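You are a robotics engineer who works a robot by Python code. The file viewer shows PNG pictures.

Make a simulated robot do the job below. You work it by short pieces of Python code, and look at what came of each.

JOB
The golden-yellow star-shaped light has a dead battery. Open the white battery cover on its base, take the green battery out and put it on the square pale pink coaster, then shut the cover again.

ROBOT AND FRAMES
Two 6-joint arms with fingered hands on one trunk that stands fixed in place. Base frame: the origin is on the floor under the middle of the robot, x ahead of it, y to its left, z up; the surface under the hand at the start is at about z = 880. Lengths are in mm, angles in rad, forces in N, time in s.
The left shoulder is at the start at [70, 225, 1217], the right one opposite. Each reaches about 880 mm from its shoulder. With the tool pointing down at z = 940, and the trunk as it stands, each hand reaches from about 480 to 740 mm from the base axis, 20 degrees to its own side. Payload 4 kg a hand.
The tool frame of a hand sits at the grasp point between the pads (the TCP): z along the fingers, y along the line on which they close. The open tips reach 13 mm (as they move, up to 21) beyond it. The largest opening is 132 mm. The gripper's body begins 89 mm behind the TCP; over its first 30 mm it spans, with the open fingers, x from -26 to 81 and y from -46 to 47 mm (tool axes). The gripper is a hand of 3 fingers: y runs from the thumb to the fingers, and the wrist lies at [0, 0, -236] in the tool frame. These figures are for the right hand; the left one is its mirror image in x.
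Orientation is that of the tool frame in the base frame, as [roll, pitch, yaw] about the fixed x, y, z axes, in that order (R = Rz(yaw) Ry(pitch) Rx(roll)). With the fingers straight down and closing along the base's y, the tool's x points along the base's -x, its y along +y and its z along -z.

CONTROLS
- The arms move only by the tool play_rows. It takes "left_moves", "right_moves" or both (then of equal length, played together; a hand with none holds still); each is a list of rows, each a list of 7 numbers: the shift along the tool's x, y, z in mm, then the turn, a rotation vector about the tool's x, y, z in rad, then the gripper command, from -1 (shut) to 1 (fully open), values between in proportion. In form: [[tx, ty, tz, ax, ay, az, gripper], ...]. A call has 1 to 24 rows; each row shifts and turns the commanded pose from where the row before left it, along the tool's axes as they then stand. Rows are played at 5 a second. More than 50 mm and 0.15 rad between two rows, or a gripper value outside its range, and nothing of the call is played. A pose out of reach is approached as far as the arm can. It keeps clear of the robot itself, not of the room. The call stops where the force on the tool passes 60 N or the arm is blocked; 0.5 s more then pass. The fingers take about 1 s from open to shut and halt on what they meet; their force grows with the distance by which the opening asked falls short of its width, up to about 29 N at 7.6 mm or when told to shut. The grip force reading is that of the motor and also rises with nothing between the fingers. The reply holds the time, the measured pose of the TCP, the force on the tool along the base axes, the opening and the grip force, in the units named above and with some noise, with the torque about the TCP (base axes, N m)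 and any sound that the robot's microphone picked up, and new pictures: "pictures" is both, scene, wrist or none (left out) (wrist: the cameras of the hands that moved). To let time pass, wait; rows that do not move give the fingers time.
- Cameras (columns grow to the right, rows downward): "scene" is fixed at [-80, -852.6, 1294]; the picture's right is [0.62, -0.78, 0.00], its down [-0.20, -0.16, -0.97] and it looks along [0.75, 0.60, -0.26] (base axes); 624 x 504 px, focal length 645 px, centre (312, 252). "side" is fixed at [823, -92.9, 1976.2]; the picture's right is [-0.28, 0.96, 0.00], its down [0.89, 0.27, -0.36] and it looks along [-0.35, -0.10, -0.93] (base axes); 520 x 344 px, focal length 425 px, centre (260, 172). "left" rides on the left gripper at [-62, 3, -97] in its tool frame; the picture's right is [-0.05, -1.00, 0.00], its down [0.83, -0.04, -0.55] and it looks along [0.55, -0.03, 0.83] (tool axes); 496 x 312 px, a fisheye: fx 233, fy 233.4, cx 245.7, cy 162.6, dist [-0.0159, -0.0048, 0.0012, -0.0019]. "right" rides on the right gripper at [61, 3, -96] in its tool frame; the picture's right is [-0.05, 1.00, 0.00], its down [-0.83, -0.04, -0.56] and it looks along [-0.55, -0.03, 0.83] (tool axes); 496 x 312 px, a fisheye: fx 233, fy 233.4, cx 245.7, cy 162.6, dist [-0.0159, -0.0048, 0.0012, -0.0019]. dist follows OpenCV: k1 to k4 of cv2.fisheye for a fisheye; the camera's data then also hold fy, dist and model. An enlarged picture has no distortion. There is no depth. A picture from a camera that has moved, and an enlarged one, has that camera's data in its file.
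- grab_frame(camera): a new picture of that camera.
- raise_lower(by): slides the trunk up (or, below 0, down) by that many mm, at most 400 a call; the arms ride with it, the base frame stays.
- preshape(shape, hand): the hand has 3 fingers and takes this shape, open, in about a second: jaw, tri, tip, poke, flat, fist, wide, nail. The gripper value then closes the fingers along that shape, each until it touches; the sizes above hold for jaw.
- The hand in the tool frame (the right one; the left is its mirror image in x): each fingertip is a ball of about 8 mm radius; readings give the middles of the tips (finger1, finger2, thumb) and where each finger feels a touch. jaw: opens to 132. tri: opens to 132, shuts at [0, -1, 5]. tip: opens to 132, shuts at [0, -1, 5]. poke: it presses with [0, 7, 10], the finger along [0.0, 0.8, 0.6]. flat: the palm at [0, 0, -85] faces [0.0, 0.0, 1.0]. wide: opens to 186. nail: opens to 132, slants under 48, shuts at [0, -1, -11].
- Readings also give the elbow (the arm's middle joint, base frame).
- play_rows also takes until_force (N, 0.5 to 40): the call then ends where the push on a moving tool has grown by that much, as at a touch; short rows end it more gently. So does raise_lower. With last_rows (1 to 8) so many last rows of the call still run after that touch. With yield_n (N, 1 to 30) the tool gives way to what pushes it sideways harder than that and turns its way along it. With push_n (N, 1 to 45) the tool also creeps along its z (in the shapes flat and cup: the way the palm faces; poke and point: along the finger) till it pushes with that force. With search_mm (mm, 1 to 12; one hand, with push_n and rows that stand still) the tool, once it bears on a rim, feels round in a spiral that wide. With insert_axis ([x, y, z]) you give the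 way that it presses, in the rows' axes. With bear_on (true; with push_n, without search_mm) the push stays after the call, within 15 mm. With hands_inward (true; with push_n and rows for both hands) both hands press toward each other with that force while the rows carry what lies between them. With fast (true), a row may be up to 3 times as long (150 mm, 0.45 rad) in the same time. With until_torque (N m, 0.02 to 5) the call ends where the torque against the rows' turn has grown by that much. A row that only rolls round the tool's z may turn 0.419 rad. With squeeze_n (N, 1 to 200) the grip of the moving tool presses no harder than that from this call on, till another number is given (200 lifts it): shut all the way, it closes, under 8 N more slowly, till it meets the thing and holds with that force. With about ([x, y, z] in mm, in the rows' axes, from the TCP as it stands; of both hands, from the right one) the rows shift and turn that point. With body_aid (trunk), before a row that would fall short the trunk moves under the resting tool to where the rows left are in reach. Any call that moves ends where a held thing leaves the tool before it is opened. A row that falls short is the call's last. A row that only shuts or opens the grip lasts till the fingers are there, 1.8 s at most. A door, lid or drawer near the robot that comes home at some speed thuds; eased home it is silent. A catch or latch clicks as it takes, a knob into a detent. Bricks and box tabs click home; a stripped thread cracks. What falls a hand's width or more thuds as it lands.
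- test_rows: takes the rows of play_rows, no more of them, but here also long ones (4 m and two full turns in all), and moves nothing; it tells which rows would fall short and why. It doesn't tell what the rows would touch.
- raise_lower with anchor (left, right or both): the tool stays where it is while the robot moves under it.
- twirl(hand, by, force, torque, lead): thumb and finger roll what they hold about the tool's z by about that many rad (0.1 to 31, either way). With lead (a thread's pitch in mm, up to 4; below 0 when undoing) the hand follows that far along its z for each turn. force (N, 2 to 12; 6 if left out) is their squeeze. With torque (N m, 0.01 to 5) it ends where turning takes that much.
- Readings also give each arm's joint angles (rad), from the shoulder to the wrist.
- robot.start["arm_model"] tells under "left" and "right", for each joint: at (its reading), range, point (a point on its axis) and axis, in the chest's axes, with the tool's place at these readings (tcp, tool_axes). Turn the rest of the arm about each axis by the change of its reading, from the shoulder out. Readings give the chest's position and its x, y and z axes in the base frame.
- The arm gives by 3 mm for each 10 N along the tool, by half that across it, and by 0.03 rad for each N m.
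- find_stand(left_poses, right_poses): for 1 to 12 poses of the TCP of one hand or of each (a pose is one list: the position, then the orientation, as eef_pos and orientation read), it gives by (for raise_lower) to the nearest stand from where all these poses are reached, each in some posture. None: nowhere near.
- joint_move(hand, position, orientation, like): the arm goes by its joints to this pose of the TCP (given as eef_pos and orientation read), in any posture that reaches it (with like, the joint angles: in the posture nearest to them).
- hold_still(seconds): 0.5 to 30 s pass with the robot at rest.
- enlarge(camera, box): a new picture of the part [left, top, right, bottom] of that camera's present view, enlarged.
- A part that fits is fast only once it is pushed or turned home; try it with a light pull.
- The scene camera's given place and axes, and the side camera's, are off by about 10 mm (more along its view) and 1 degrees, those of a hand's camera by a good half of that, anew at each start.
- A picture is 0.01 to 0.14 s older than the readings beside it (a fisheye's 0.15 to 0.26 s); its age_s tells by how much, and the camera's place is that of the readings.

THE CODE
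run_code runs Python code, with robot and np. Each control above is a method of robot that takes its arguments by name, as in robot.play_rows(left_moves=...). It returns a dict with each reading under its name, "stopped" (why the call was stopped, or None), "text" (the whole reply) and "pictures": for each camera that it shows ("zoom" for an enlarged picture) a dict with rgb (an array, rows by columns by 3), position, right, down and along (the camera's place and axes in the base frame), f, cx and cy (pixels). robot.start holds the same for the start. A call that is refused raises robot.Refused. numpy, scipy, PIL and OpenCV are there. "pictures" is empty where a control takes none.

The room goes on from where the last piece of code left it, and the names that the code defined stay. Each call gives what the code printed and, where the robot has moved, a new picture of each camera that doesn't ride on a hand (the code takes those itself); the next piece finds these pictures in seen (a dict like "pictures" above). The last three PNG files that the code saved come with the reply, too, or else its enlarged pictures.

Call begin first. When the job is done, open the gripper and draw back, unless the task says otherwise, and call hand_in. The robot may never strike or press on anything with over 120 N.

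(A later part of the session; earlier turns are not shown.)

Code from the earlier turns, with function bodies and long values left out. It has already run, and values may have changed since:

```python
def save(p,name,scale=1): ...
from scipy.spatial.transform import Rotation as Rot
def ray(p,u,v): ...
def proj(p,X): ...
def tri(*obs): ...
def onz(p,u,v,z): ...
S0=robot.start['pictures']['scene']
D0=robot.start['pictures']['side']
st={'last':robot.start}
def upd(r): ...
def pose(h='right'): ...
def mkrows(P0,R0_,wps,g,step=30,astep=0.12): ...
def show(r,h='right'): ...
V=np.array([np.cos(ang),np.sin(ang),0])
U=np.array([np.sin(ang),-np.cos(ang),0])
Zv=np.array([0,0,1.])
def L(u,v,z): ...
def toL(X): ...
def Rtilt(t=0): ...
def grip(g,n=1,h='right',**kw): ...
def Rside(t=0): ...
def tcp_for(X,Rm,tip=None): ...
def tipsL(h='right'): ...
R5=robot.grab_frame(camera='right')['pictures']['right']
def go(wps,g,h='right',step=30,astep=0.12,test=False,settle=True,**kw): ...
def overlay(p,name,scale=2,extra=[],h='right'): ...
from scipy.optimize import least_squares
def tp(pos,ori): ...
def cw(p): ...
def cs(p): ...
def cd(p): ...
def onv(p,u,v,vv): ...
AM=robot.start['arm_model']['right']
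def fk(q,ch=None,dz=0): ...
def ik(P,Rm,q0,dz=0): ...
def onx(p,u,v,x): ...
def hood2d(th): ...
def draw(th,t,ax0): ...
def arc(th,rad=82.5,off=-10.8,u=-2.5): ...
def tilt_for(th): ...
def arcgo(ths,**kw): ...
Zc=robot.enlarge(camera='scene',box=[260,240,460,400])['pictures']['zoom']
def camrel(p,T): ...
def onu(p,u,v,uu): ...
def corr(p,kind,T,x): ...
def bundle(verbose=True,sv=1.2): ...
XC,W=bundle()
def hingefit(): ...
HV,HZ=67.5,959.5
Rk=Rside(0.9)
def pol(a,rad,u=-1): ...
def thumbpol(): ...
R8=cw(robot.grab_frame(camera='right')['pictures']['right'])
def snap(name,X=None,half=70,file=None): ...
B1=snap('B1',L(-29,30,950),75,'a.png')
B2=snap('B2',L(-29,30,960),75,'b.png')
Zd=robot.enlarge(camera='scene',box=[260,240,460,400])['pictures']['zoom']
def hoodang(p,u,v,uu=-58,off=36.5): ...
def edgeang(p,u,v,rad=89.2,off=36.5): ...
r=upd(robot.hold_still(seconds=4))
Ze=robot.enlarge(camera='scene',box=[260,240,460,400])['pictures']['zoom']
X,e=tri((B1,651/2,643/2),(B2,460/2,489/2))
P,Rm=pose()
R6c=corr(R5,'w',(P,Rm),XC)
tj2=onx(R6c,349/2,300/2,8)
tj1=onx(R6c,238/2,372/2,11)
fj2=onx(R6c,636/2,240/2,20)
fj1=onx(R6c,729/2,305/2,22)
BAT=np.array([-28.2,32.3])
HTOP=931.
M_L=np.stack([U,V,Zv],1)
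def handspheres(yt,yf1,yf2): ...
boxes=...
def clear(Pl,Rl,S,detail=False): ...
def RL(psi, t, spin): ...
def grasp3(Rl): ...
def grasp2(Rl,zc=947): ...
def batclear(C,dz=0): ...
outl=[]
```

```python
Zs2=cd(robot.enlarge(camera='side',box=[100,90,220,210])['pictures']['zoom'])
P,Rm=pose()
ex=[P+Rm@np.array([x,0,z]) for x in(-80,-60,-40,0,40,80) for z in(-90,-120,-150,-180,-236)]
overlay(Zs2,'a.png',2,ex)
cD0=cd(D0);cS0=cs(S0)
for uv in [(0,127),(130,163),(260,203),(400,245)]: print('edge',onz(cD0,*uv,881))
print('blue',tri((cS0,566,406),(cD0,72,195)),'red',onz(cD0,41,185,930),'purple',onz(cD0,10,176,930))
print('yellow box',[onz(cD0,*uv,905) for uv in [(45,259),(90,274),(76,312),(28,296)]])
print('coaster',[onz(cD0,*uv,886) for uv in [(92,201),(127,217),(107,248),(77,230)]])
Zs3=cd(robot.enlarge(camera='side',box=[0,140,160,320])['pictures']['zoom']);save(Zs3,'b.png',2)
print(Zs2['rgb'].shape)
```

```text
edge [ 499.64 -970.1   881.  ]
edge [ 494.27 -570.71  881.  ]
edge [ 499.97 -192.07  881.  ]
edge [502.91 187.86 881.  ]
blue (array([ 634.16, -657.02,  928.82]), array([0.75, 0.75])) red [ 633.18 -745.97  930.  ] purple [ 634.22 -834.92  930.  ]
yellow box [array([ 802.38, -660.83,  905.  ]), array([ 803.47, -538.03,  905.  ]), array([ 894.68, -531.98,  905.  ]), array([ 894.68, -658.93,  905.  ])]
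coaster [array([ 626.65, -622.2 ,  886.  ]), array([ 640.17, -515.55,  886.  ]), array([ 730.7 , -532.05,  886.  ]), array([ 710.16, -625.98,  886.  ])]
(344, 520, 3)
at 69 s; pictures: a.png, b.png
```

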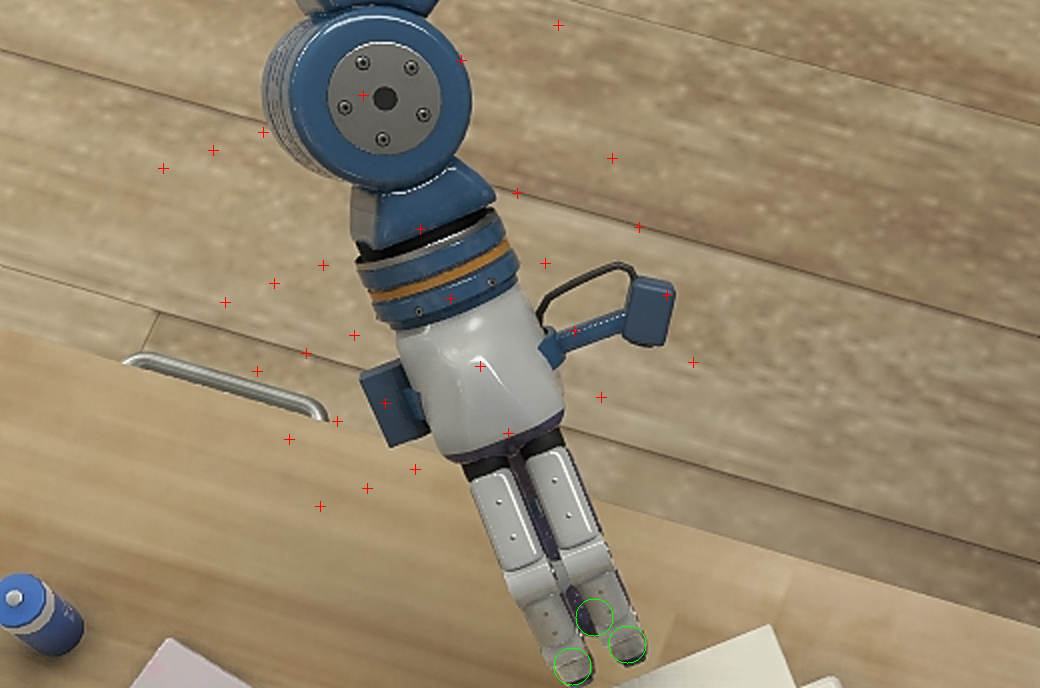

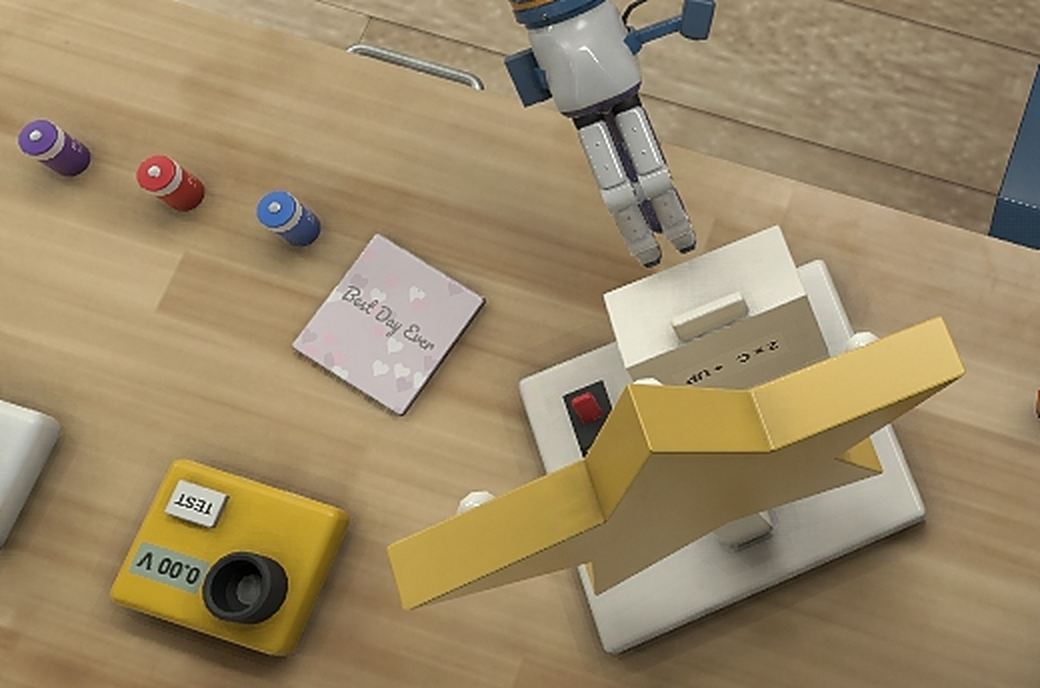

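```python
G=-0.3
r=grip(G,2)
TH=np.array([0,-33,3.7]);TH[1]=r['right_fingertips'][2][1]
r=go([(tcp_for(L(-1,-40,990),Rk),Rk),(tcp_for(pol(22,86),Rk),Rk)],G,step=6)
print(thumbpol(),tipsL())
r=go([(tcp_for(pol(a,86),Rk),Rk) for a in np.arange(24,53,2)],G,step=4,until_force=2.5)
print(thumbpol())
t=tipsL()[2]
r=go([(tcp_for(L(-1,-10,t[2]),Rk),Rk),(tcp_for(L(-1,-70,t[2]+5),Rk),Rk)],G,step=6)
B3=snap('B3',None,file='a.png')
Ze=cs(robot.enlarge(camera='scene',box=[260,240,460,400])['pictures']['zoom']);save(Ze,'c.png',1.5)
```

```text
stopped None | t 69.9 pos [ 585.4 -386.9  995.1] L [ 11.75 -40.55 995.1 ] ori [ 2.25 -0.01  2.27] F [0.1, -0.1, 0.1] M [-0.05, 0.0, -0.02] w 45.5 ff 0.0
   tips [[12.4, 31.7, 5.1], [-12.9, 30.9, 5.3], [0.1, -31.6, 3.4]]
stopped None | t 72.6 pos [ 611.4 -347.  1020.1] L [  -2.61    4.86 1020.1 ] ori [2.24 0.01 2.25] F [-0.9, 0.1, -0.6] M [-0.02, -0.01, -0.03] w 45.6 ff 0.0
stopped None | t 73.1 pos [ 611.  -346.8 1020. ] L [  -3.02    4.68 1020.  ] ori [2.24 0.01 2.25] F [-0.8, 0.2, -0.6] M [0.05, 0.02, 0.01] w 45.6 ff 0.1
(array([ -2.86, -12.26, 993.11]), np.float64(22.847880124547373), np.float64(86.5538247391946)) [[ -15.56   28.43 1041.52]
 [   9.74   27.92 1041.13]
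 [  -2.86  -12.26  993.11]]
stopped stopped in row 15 (right hand): the force on the tool changed by as much as was asked; the commanded pose now lies on the row's line, as far along as the tool got | t 76.9 pos [ 630.7 -333.9 1052.5] L [  -0.5    28.09 1052.5 ] ori [2.24 0.   2.25] F [-2.5, -2.3, -1.2] M [0.03, 0.02, 0.02] w 46.9 ff 0.1
    right_touch [None, None, [-0.7, -26.4, 5.6]]
   >> ["stopped in row 15 (right hand): the force on the tool changed by as much as was asked; the commanded pose now lies on the row's line, as far along as the tool got"]
stopped None | t 77.4 pos [ 630.5 -334.1 1052.5] L [  -0.47   27.81 1052.5 ] ori [2.24 0.   2.25] F [-2.1, -2.4, -1.4] M [-0.03, 0.07, -0.02] w 45.8 ff 0.1
    right_touch [None, None, [0.0, -25.8, 4.7]]
(array([  -0.25,   10.57, 1023.93]), np.float64(48.53580803538573), np.float64(85.98376060804229))
stopped None | t 80.9 pos [ 575.7 -382.7 1057.1] L [   2.35  -45.38 1057.1 ] ori [ 2.29 -0.04  2.29] F [-0.7, 1.1, 0.2] M [0.0, 0.04, 0.01] w 46.1 ff 0.1
   >> ['right hand out of reach, approached as far as the arm can: row 15 (row 15: the arm is stretched; short by 10.0 mm and 0.0 rad)']
stopped None | t 81.4 pos [ 574.6 -384.  1057.6] L [   2.66  -47.06 1057.6 ] ori [ 2.29 -0.04  2.29] F [-0.3, -0.1, -0.2] M [-0.02, -0.02, 0.02] w 46.1 ff 0.0
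at 81 s; pictures: scene, side, a.png, c.png
```

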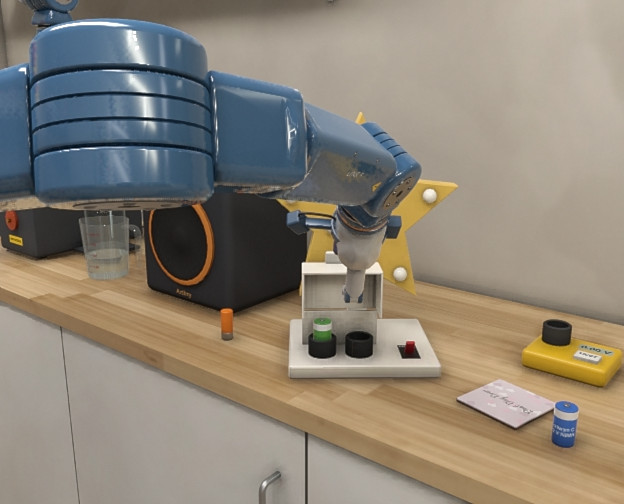

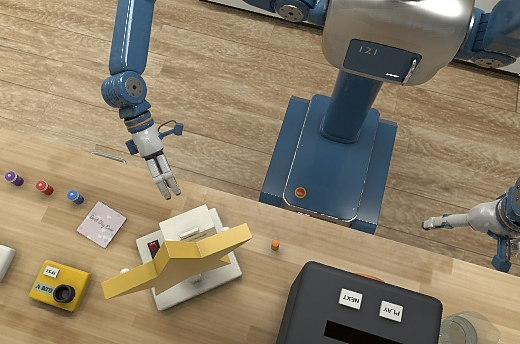

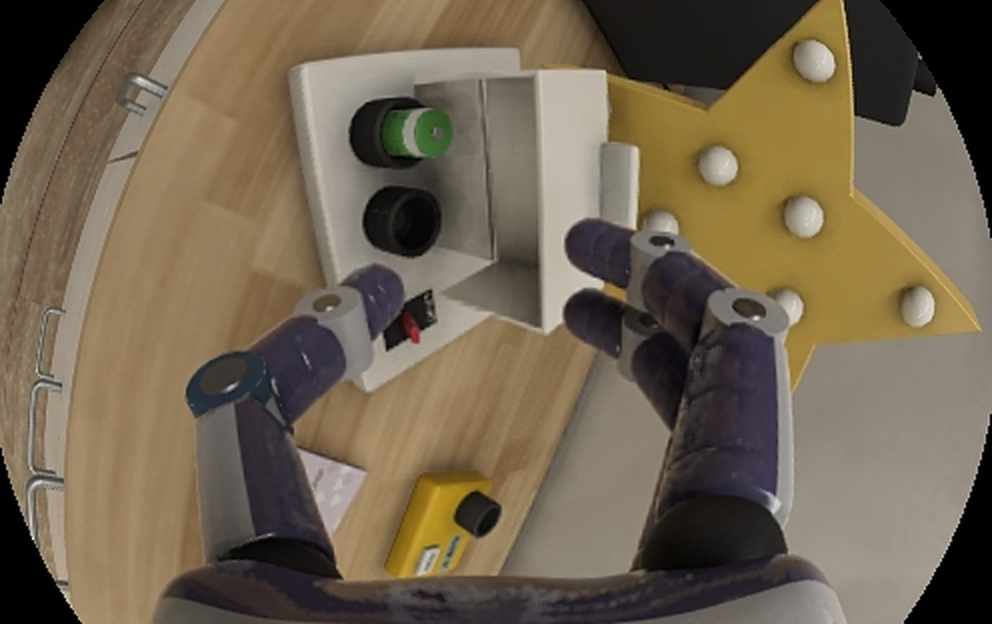

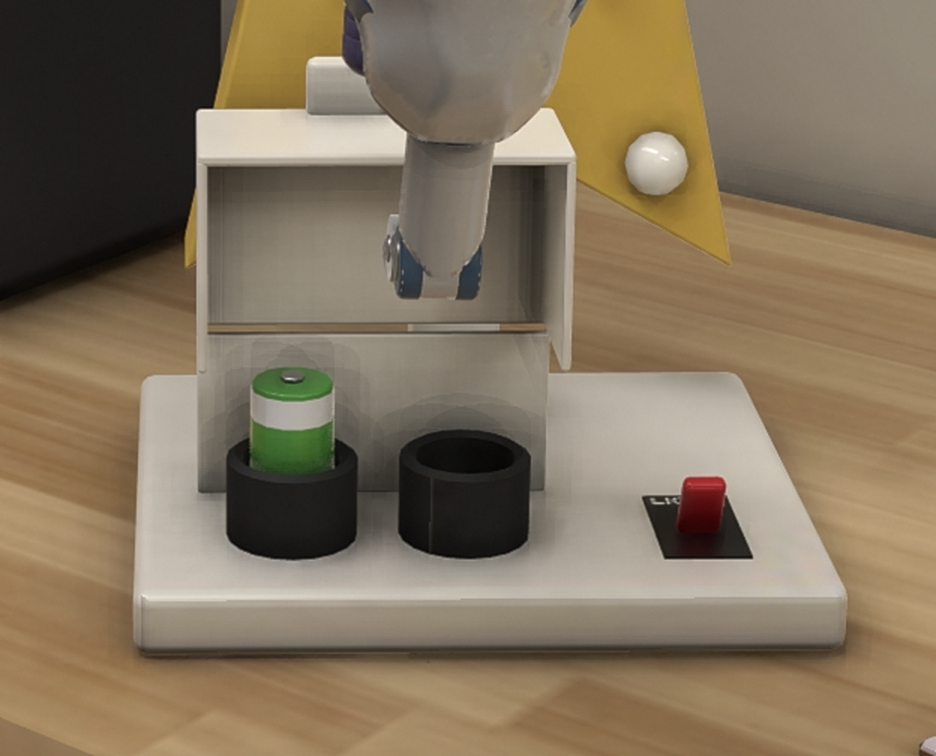

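```python
def toB(Pl,Rl): return L(*Pl),M_L@Rl
print(np.linalg.det(M_L))
Rg_l=RL(np.radians(30),1.4,np.radians(166));Pg_l,h,xs,tips=grasp2(Rg_l);print(Pg_l,h,xs,tips)
Pg,Rg=toB(Pg_l,Rg_l)
COAST=np.array([677,-570.,886])
rng=np.array(AM['range']);rs=np.random.RandomState(0)
def allik(P,Rm,dz):
    sols=[]
    for i in range(40):
        q0=rs.uniform(rng[:,0],rng[:,1]);q,e,sv=ik(P,Rm,q0,dz);q=(q+np.pi)%(2*np.pi)-np.pi
        if e<0.5 and np.all(q>=rng[:,0]-1e-6) and np.all(q<=rng[:,1]+1e-6) and not any(np.abs(q-s[0]).max()<0.05 for s in sols): sols.append((q,sv))
    return sols
def Rz(a): return Rot.from_rotvec([0,0,a]).as_matrix()
print(st['last']['right_joint angles'])
for dz in (90,0,-100,-200,-300):
    print('dz',dz)
    for n,(P_,R_) in {'grasp':(Pg,Rg),'pre':(Pg-Rg[:,2]*90+[0,0,20],Rg),'coast':(COAST+[0,0,48],Rz(-np.radians(50))@Rg)}.items():
        for q,sv in allik(P_,R_,dz): print('  ',n,q,round(sv,1),'elbow',fk(q,dz=dz)[2][3])
```

```text
1.0
[-27.76  28.63 953.49] 20.138728490056877 -12 [[-46.09  21.3  948.06]
 [-10.31  43.3  945.94]
 [-27.27  37.5  965.99]
 [-17.32  43.82 968.88]]
[2.991, 1.374, 0.0, 1.782, -0.764, -0.695, -0.855]
dz 90
   grasp [ 1.23  0.51  0.    0.45 -1.66  1.66  2.12] 20.6 elbow [ 323.36 -383.57 1185.28]
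   grasp [ 1.23  0.51  0.    0.45  1.48 -1.66 -1.02] 20.6 elbow [ 323.38 -383.54 1185.29]
dz 0
   grasp [ 1.67  0.61  0.    0.94 -1.9   1.56  2.03] 53.7 elbow [ 335.4  -409.37 1213.9 ]
   grasp [ 1.67  0.61  0.    0.94  1.24 -1.56 -1.11] 53.7 elbow [ 335.42 -409.34 1213.91]
   pre [ 1.7   0.77  0.    0.82 -2.03  1.69  2.12] 43.6 elbow [ 303.4  -448.73 1218.03]
   pre [ 1.7   0.77  0.    0.82  1.11 -1.69 -1.02] 43.6 elbow [ 303.42 -448.72 1218.04]
   coast [ 1.48  0.8   0.    0.68  1.79 -1.18 -0.98] 37.6 elbow [ 289.75 -456.71 1167.46]
   coast [ 1.48  0.8   0.    0.68 -1.35  1.18  2.16] 37.6 elbow [ 289.73 -456.74 1167.45]
dz -100
   grasp [ 2.01  0.69  0.    1.16  1.05 -1.46 -1.01] 62.7 elbow [ 306.04 -431.72 1196.22]
   grasp [ 2.01  0.69  0.    1.16 -2.09  1.46  2.13] 62.7 elbow [ 306.03 -431.74 1196.2 ]
   pre [ 2.07  0.86  0.    1.02  0.88 -1.59 -0.88] 50.9 elbow [ 268.28 -469.28 1193.34]
   pre [ 2.07  0.86  0.    1.02 -2.26  1.59  2.26] 50.9 elbow [ 268.27 -469.29 1193.32]
   coast [ 1.96  0.94  0.    0.99  1.44 -1.   -0.99] 51.3 elbow [ 255.5  -486.46 1161.67]
   coast [ 1.96  0.94  0.    0.99 -1.7   1.01  2.15] 51.2 elbow [ 255.47 -486.48 1161.65]
dz -200
   grasp [ 2.28  0.74  0.    1.25 -2.22  1.4   2.32] 64.1 elbow [ 268.7  -442.8  1151.27]
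   grasp [ 2.28  0.74  0.    1.25  0.92 -1.4  -0.83] 64.1 elbow [ 268.71 -442.79 1151.29]
   pre [ 2.35  0.89  0.    1.07  0.75 -1.55 -0.68] 51.6 elbow [ 234.91 -475.64 1139.44]
   pre [ 2.35  0.89  0.    1.07 -2.39  1.55  2.46] 51.6 elbow [ 234.91 -475.65 1139.42]
   coast [ 2.34  1.04  0.    1.11 -2.06  0.81  2.35] 51.8 elbow [ 207.54 -503.12 1110.46]
   coast [ 2.34  1.04  0.    1.11  1.08 -0.81 -0.79] 51.8 elbow [ 207.55 -503.11 1110.48]
dz -300
   grasp [ 2.48  0.72  0.    1.22  0.86 -1.41 -0.61] 63.6 elbow [ 241.75 -438.9  1089.79]
   grasp [ 2.48  0.72  0.    1.22 -2.29  1.41  2.53] 63.6 elbow [ 241.75 -438.91 1089.77]
   pre [ 2.5   0.84  0.    1.    0.73 -1.6  -0.46] 50.4 elbow [ 221.12 -465.92 1072.69]
   pre [ 2.5   0.84  0.    1.   -2.41  1.6   2.68] 50.4 elbow [ 221.12 -465.93 1072.67]
   coast [ 2.59  1.03  0.    1.11  0.76 -0.74 -0.47] 49.8 elbow [ 181.83 -502.01 1043.11]
   coast [ 2.59  1.03  0.    1.11 -2.38  0.74  2.67] 49.8 elbow [ 181.84 -502.01 1043.09]
at 81 s; pictures: none, as the robot has not moved
```

```python
import copy
logs=[([2.817,0,0,1.419,0,-1.382,-1.571],[547.2,-225.1,1241.4]),([2.475,0.386,0,1.459,-0.353,-0.99,-2.314],[586.6,-370.1,1041.2]),([2.857,1.203,0,1.81,-0.974,-0.766,-2.199],[537.7,-410.8,998.0]),
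([2.642,0.75,0,1.723,-0.581,-0.693,-2.286],[561.7,-389.5,1010.3]),([2.473,1.082,0,1.768,0.698,-0.398,-2.224],[602.9,-354.8,972.5]),(st['last']['right_joint angles'],st['last']['right_eef_pos'])]
for q_,p_ in logs: print(np.array(p_)-fk(np.array(q_))[0])
OFF=np.mean([np.array(p_)-fk(np.array(q_))[0] for q_,p_ in logs],0)
def trace(wps,q0=None,start=None):
    P,Rm=pose() if start is None else start;q=np.array(st['last']['right_joint angles']) if q0 is None else q0
    for P1,R1 in wps:
        rv=Rot.from_matrix(Rm.T@R1).as_rotvec()
        for s in np.linspace(0,1,7)[1:]:
            q,e,sv=ik(P+(P1-P)*s-OFF,Rm@Rot.from_rotvec(rv*s).as_matrix(),q);pj=fk(q)[2]
            print(q,round(e,1),round(sv,1),pj[3].round(),pj[5].round())
        P,Rm=P1,R1;print()
    return q
Ppre=Pg-Rg[:,2]*85
wps=[(L(10,-40,1030),M_L@RL(np.radians(10),1.0,np.radians(110))),(Ppre+[0,0,40],Rg),(Ppre,Rg),(Pg,Rg)]
print(toL(Ppre))
trace(wps)
go(wps,G,test=True,step=50,astep=0.15)
```

```text
[ 25.3    0.13 -11.77]
[ 22.29   0.45 -11.63]
[ 20.    -0.03 -12.16]
[ 19.95  -0.23 -12.07]
[ 20.58   0.24 -13.13]
[ 21.36  -0.56 -11.09]
[ 14.12 -43.91 967.94]
[ 2.92  1.31  0.    1.75 -0.59 -0.68 -0.95] 0.0 19.5 [ 117. -537. 1293.] [ 425. -511. 1216.]
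[ 2.88  1.29  0.    1.73 -0.48 -0.67 -1.02] 0.0 20.6 [ 121. -535. 1296.] [ 427. -517. 1208.]
[ 2.83  1.27  0.    1.7  -0.36 -0.66 -1.09] 0.0 21.8 [ 127. -533. 1299.] [ 429. -522. 1198.]
[ 2.78  1.25  0.    1.68 -0.24 -0.66 -1.16] 0.0 23.4 [ 132. -532. 1302.] [ 430. -527. 1189.]
[ 2.73  1.23  0.    1.66 -0.12 -0.67 -1.23] 0.0 25.4 [ 139. -529. 1305.] [ 432. -531. 1179.]
[ 2.69  1.21  0.    1.63 -0.   -0.69 -1.3 ] 0.0 27.8 [ 146. -527. 1307.] [ 434. -536. 1170.]

[ 2.55  1.12  0.    1.54  0.24 -0.83 -1.36] 0.0 39.2 [ 172. -515. 1319.] [ 445. -552. 1158.]
[ 2.42  1.05  0.    1.44  0.42 -0.99 -1.35] 0.0 47.4 [ 197. -505. 1320.] [ 455. -567. 1143.]
[ 2.3   0.99  0.    1.34  0.57 -1.15 -1.3 ] 0.0 51.9 [ 222. -495. 1313.] [ 464. -581. 1125.]
[ 2.17  0.94  0.    1.24  0.69 -1.31 -1.23] 0.0 53.5 [ 243. -485. 1301.] [ 471. -592. 1105.]
[ 2.04  0.89  0.    1.14  0.82 -1.45 -1.14] 0.0 53.3 [ 262. -477. 1283.] [ 477. -602. 1083.]
[ 1.92  0.86  0.    1.05  0.94 -1.59 -1.04] 0.0 51.8 [ 278. -469. 1262.] [ 481. -609. 1060.]

[ 1.89  0.85  0.    1.03  0.96 -1.6  -1.05] 0.0 51.6 [ 281. -467. 1258.] [ 481. -609. 1054.]
[ 1.87  0.84  0.    1.02  0.97 -1.61 -1.06] 0.0 51.3 [ 284. -465. 1252.] [ 481. -609. 1047.]
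[ 1.84  0.83  0.    1.    0.99 -1.62 -1.07] 0.0 50.9 [ 286. -464. 1247.] [ 481. -609. 1040.]
[ 1.81  0.82  0.    0.99  1.01 -1.63 -1.08] 0.0 50.5 [ 289. -462. 1242.] [ 481. -609. 1034.]
[ 1.78  0.81  0.    0.97  1.03 -1.64 -1.09] 0.0 49.9 [ 291. -460. 1236.] [ 481. -609. 1027.]
[ 1.76  0.81  0.    0.95  1.04 -1.64 -1.09] 0.0 49.3 [ 294. -458. 1230.] [ 481. -609. 1020.]

[ 1.77  0.79  0.    0.98  1.06 -1.62 -1.11] 0.0 51.6 [ 298. -454. 1233.] [ 486. -596. 1018.]
[ 1.77  0.77  0.    1.01  1.07 -1.59 -1.12] 0.0 53.7 [ 303. -449. 1236.] [ 490. -583. 1015.]
[ 1.78  0.74  0.    1.04  1.09 -1.57 -1.14] 0.0 55.7 [ 308. -443. 1238.] [ 495. -570. 1013.]
[ 1.78  0.72  0.    1.06  1.11 -1.55 -1.15] 0.0 57.5 [ 313. -438. 1239.] [ 500. -557. 1011.]
[ 1.78  0.69  0.    1.08  1.13 -1.53 -1.16] 0.0 59.3 [ 318. -431. 1240.] [ 505. -543. 1008.]
[ 1.78  0.67  0.    1.1   1.16 -1.51 -1.17] 0.0 60.9 [ 323. -425. 1241.] [ 510. -530. 1006.]

every row is in reach
right fingertips at the last pose, as now bent (base frame): [[643.0, -317.0, 975.0], [648.0, -323.0, 952.0], [589.0, -300.0, 946.0]]
at 81 s; pictures: scene, side
```

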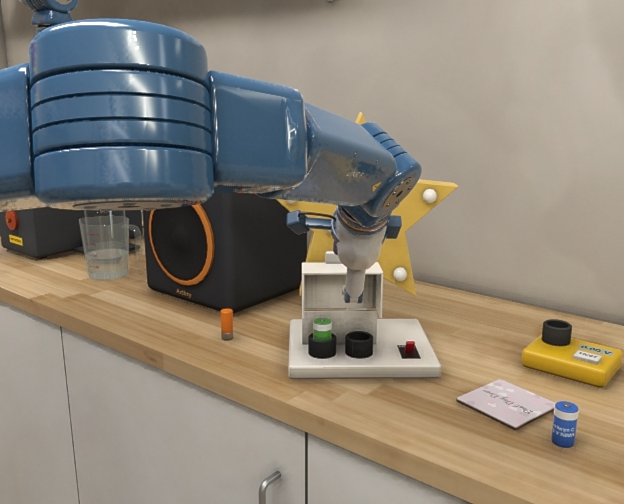

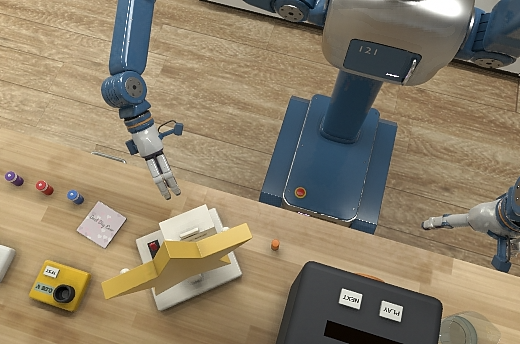

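```python
r=go([(L(10,-45,1035),M_L@RL(np.radians(10),1.0,np.radians(110)))],G,step=10,astep=0.06)
r=go([(Ppre+[0,0,35],Rg)],G,step=10,astep=0.07)
r=go([(Ppre,Rg)],G,step=8)
print(st['last']['right_joint angles'],Rot.from_matrix(pose()[1].T@Rg).as_rotvec())
C0=snap('C0',None);overlay(C0,'a.png',2,list(W.values())+[L(*BAT,956)])
C1=snap('C1',L(-10,25,965),85);overlay(C1,'b.png',2,[L(*BAT,956),L(-58.5,14,960),L(56,14,960),L(-58.5,14,1031),L(56,14,1031)])
```

```text
stopped None | t 82.7 pos [ 578.9 -389.5 1034.5] L [   9.64  -47.22 1034.5 ] ori [ 2.13 -0.28  2.24] F [-0.1, 0.5, -0.2] M [-0.02, 0.0, -0.03] w 45.9 ff 0.1
   >> ['right hand out of reach, approached as far as the arm can: row 5 (row 5: the arm is stretched; short by 5.0 mm and 0.0 rad)']
stopped None | t 83.2 pos [ 578.7 -389.2 1034.6] L [   9.28  -47.19 1034.6 ] ori [ 2.13 -0.28  2.24] F [0.3, 0.5, -0.4] M [0.01, 0.02, -0.01] w 45.9 ff 0.0
stopped None | t 86.9 pos [ 580.  -391.8 1004. ] L [  12.12  -47.83 1004.  ] ori [ 2.19 -1.26  2.17] F [0.1, 0.0, -0.1] M [-0.01, 0.02, 0.0] w 45.9 ff 0.0
stopped None | t 87.4 pos [ 580.  -391.4 1003.8] L [  11.81  -47.58 1003.8 ] ori [ 2.17 -1.26  2.17] F [0.8, 0.5, -0.5] M [-0.05, -0.01, -0.01] w 45.9 ff 0.0
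stopped None | t 89.4 pos [ 586.3 -391.9  967.1] L [ 16.19 -43.02 967.1 ] ori [ 2.19 -1.27  2.19] F [-0.2, -0.2, 0.2] M [0.03, -0.03, -0.02] w 45.9 ff 0.1
stopped None | t 89.9 pos [ 586.2 -391.7  967. ] L [ 15.97 -42.97 967.  ] ori [ 2.19 -1.27  2.19] F [1.1, 0.7, -0.5] M [0.02, 0.01, 0.0] w 45.9 ff 0.0
[1.735, 0.796, 0.0, 0.922, 1.07, -1.662, -1.103] [ 0. -0. -0.]
at 90 s; pictures: scene, side, a.png, b.png
```

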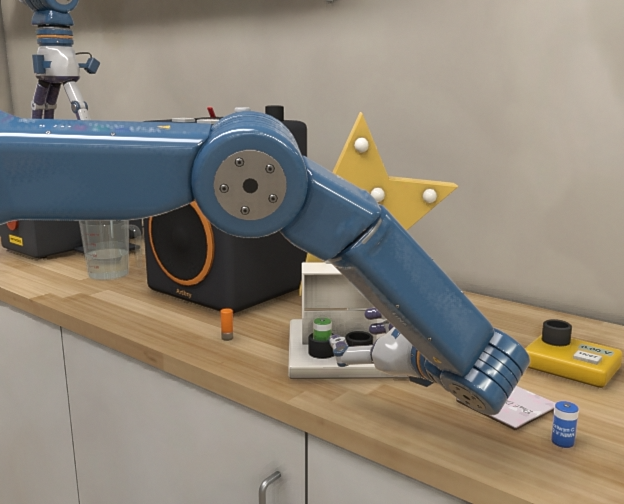

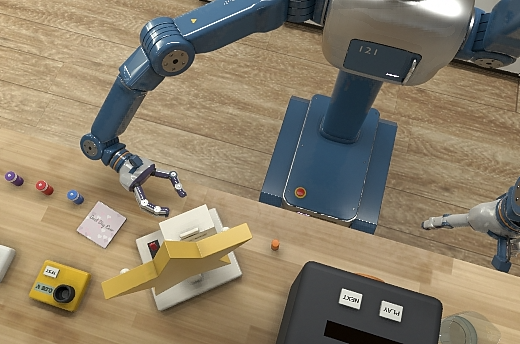

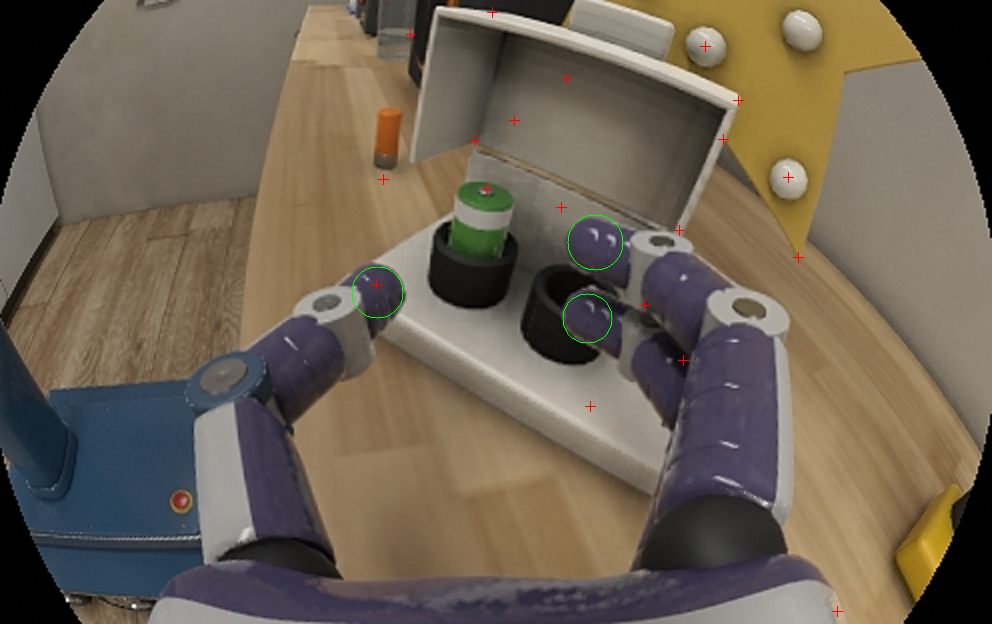

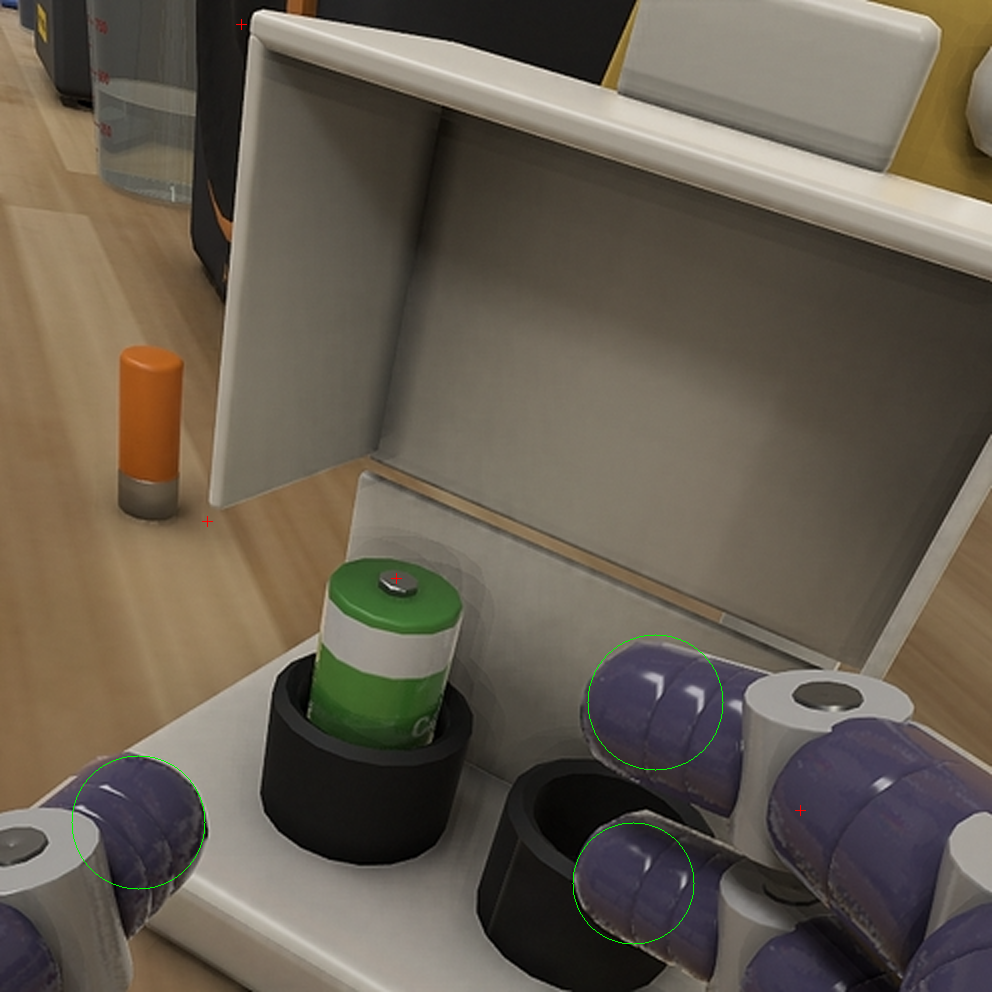

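```python
for a,b,p in [((201,371),(215,506),C1),((198,159),(257,12),C1),((576,156),(738,100),C0),((567,369),(682,232),C0)]:
    X,e=tri((Ze,a[0]/1.5,a[1]/1.5),(p,b[0]/2,b[1]/2));print(toL(X),e)
X,e=tri((B1,651/2,643/2),(B2,460/2,489/2),(cs(Zd),292/1.5,376/1.5),(C1,398/2,579/2));print('nub',toL(X),e)
G=-0.39
r=grip(G,2)
r=go([(Pg-Rg[:,2]*25,Rg)],G,step=5,until_force=3)
print(tipsL())
C2=snap('C2',None);overlay(C2,'a.png',2,[L(*BAT,956)])
C3=snap('C3',L(-20,25,955),85);overlay(C3,'b.png',2,[L(*BAT,956)])
```

```text
[-56.82  13.71 964.4 ] [0.62 0.62]
[ -57.73   15.92 1032.33] [0.34 0.34]
[  55.43   11.23 1034.65] [0.38 0.38]
[ 58.04  61.54 956.22] [8.54 8.54]
nub [-28.11  32.56 955.97] [0.29 0.2  0.61 0.21]
stopped None | t 90.8 pos [ 586.2 -391.8  966.9] L [ 16.05 -43.04 966.9 ] ori [ 2.19 -1.27  2.19] F [0.2, -0.2, 0.0] M [0.0, -0.03, 0.01] w 39.5 ff 0.0
   tips [[12.7, 27.3, 5.1], [-11.3, 27.5, 4.8], [-0.1, -27.8, 4.5]]
stopped None | t 93.8 pos [ 605.2 -335.7  958.7] L [-15.28   7.23 958.7 ] ori [ 2.19 -1.27  2.18] F [0.4, -0.6, -0.2] M [-0.03, 0.02, -0.02] w 40.5 ff 0.1
stopped None | t 94.3 pos [ 605.2 -335.8  958.6] L [-15.2    7.17 958.6 ] ori [ 2.19 -1.27  2.18] F [0.0, 1.4, -0.5] M [0.02, -0.04, -0.04] w 40.5 ff 0.0
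[[  2.15  26.38 975.67]
 [  8.79  25.87 952.61]
 [-41.05  -4.9  950.91]]
at 94 s; pictures: scene, side, a.png, b.png
```

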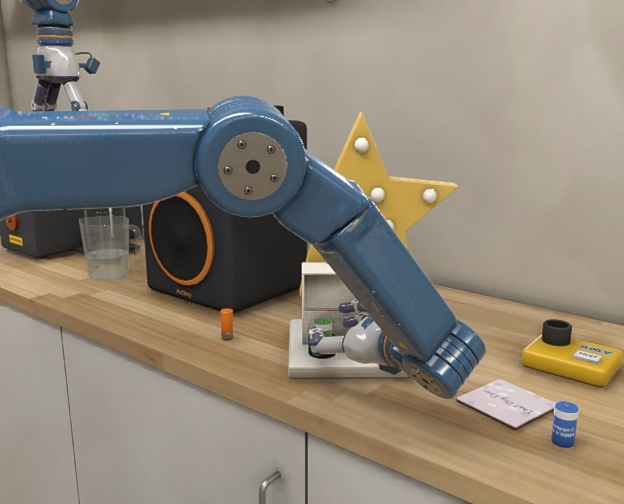

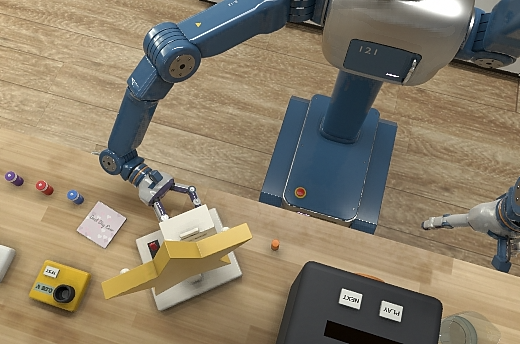

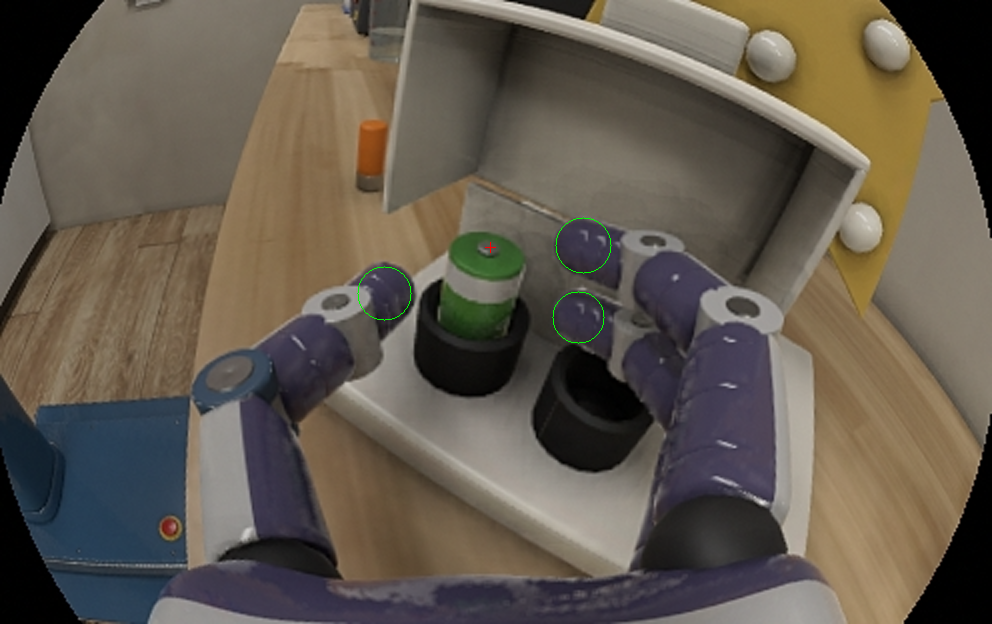

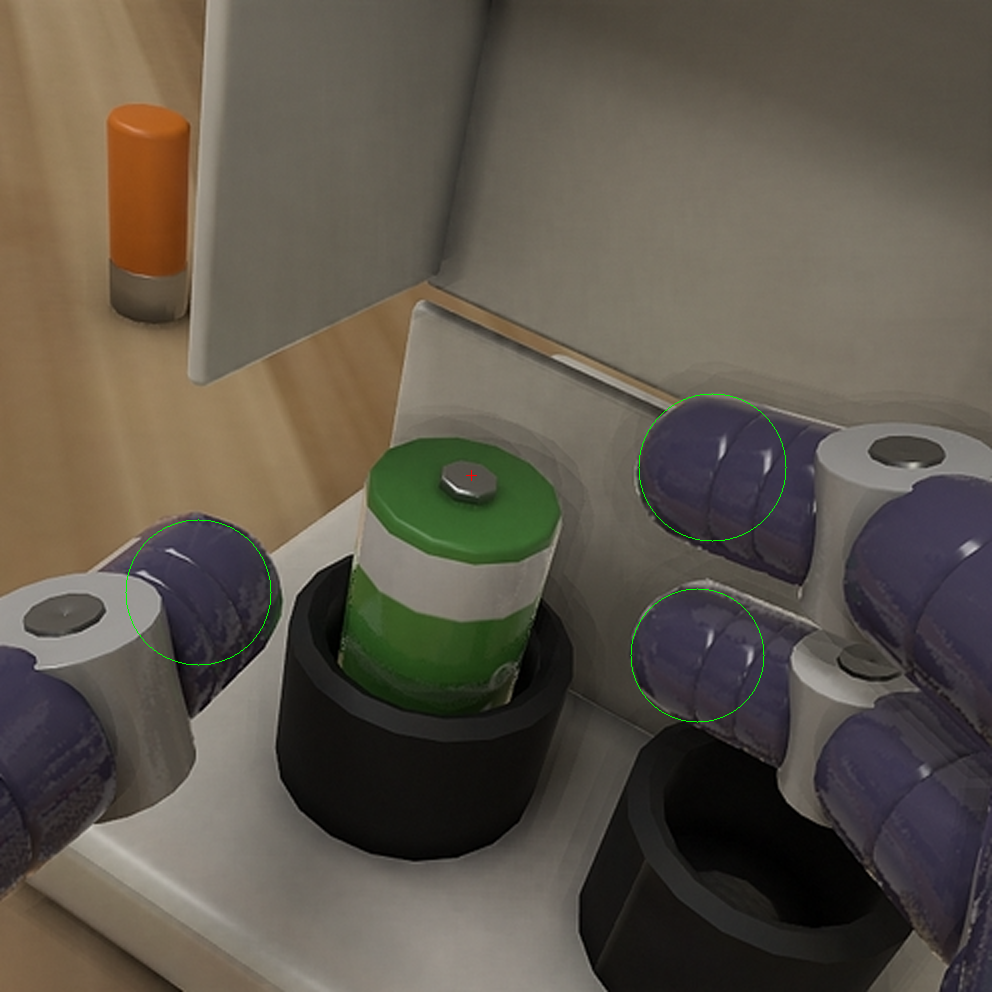

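```python
print(proj(C3,L(*BAT,956))*2)
BAT=np.array([-28.3,32.4]);Pg_l,h,xs,tips=grasp2(Rg_l,946.5);Pg,Rg=toB(Pg_l,Rg_l)
r=go([(Pg,Rg)],G,step=3,until_force=3)
tl=tipsL();print(tl,'mid',(tl[1]+tl[2])/2)
C4=snap('C4',L(-25,28,950),75);overlay(C4,'b.png',2,[L(*BAT,956)]);print(proj(C4,L(*BAT,956))*2)
C5=snap('C5',None,file='a.png')
```

```text
[471.46 475.83]
stopped None | t 96.5 pos [ 615.5 -310.7  951.1] L [-28.08  31.05 951.1 ] ori [ 2.21 -1.27  2.16] F [0.0, 0.1, 0.8] M [-0.02, 0.0, -0.04] w 40.5 ff 0.1
stopped None | t 97.0 pos [ 615.5 -310.7  951.3] L [-28.08  31.05 951.3 ] ori [ 2.21 -1.27  2.16] F [0.4, 0.8, 0.0] M [-0.01, -0.02, -0.01] w 40.5 ff 0.1
[[-10.72  50.25 968.39]
 [ -3.94  49.59 945.37]
 [-53.95  19.09 943.5 ]] mid [-28.95  34.34 944.44]
[508.92 415.64]
at 97 s; pictures: scene, side, b.png, a.png
```

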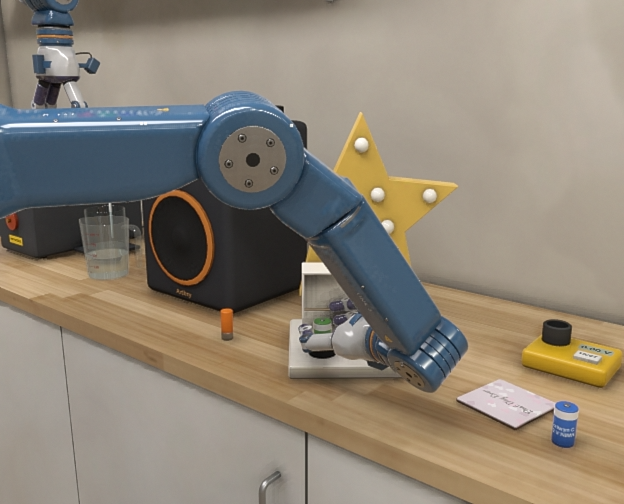

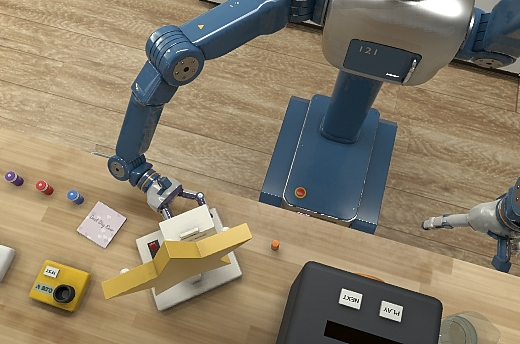

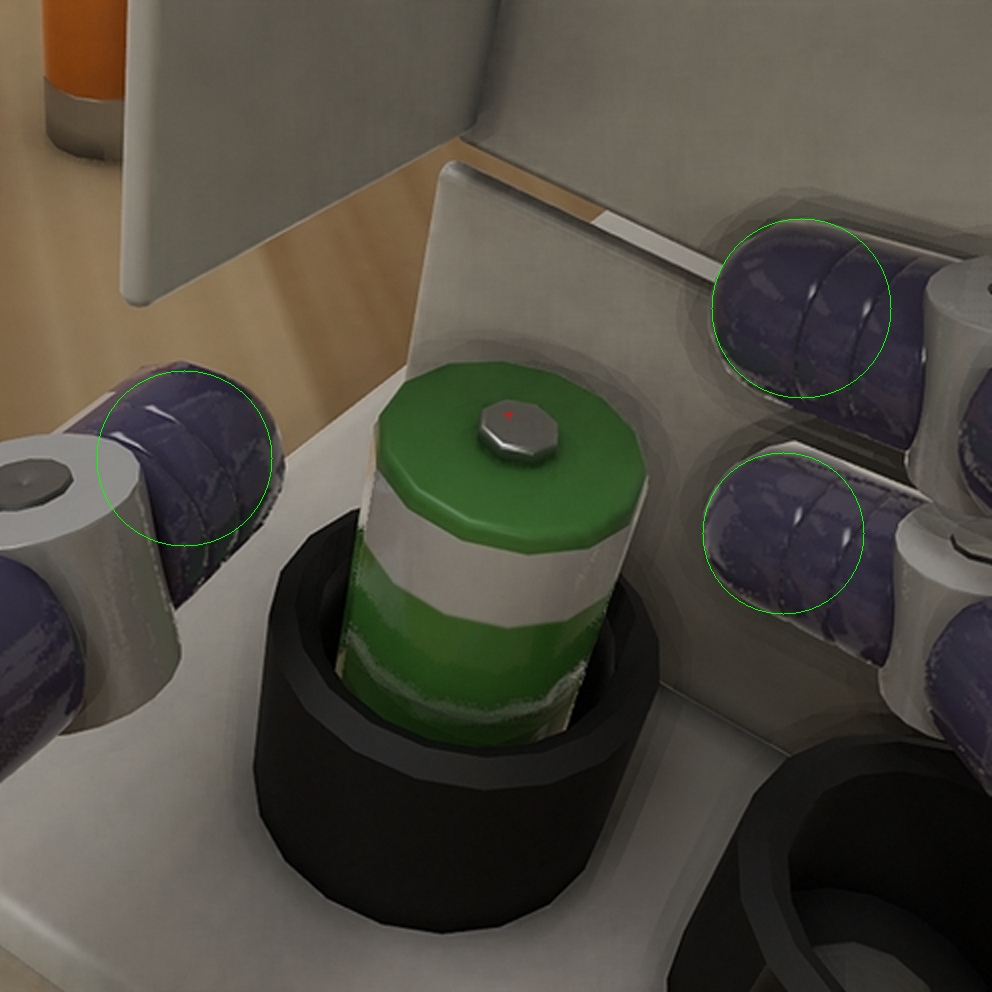

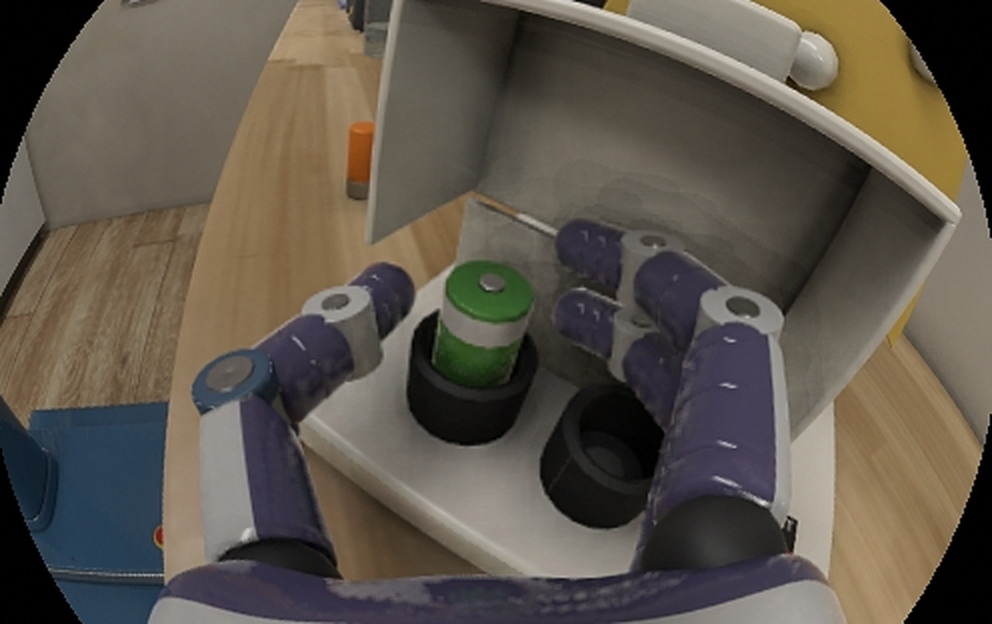

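```python
def rel(dl,g,step=2,**kw):
    P,Rm=pose();return go([(P+M_L@np.array(dl,float),Rm)],g,step=step,**kw)
r=rel([1.0,-2.0,2.2],G,step=1.5)
tl=tipsL();print(tl,'mid',(tl[1]+tl[2])/2)
r=grip(-1,3,squeeze_n=10)
r=upd(robot.hold_still(seconds=0.5));show(r);print(r['right_fingertips']);print(tipsL())
C6=snap('C6',L(-25,28,950),75);overlay(C6,'b.png',2,[L(*BAT,956)])
```

```text
stopped None | t 97.9 pos [ 612.9 -312.8  955.2] L [-28.1   27.71 955.2 ] ori [ 2.21 -1.27  2.16] F [0.1, -0.1, 0.2] M [0.02, -0.04, 0.0] w 40.5 ff 0.0
stopped None | t 98.4 pos [ 612.9 -312.9  955.1] L [-28.03  27.64 955.1 ] ori [ 2.21 -1.27  2.16] F [0.1, -0.6, 0.3] M [-0.02, -0.02, -0.01] w 40.5 ff 0.0
[[-10.6   46.82 972.14]
 [ -3.89  46.16 949.11]
 [-53.93  15.71 947.38]] mid [-28.91  30.94 948.24]
stopped None | t 100.3 pos [ 612.8 -312.9  955.1] L [-28.09  27.57 955.1 ] ori [ 2.21 -1.27  2.16] F [-0.3, 0.2, 0.3] M [0.01, 0.0, 0.01] w 16.5 ff 5.2
   tips [[11.3, 6.8, 4.3], [-11.4, 18.3, 4.9], [0.0, -20.3, 4.1]]
stopped None | t 100.8 pos [ 612.8 -312.9  955. ] L [-28.09  27.57 955.  ] ori [ 2.21 -1.27  2.16] F [-0.6, -0.2, 0.2] M [0.0, 0.04, -0.02] w 14.4 ff 10.2
    right_touch [None, [-9.4, 13.1, 5.6], [-2.2, -10.3, 4.8]]
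[[12.3, 0.7, 2.4], [-12.7, 19.1, 6.3], [0.4, -17.3, 2.8]]
[[-32.34  30.33 966.48]
 [-11.71  42.48 946.34]
 [-43.78  21.01 950.74]]
at 101 s; pictures: scene, side, b.png
```

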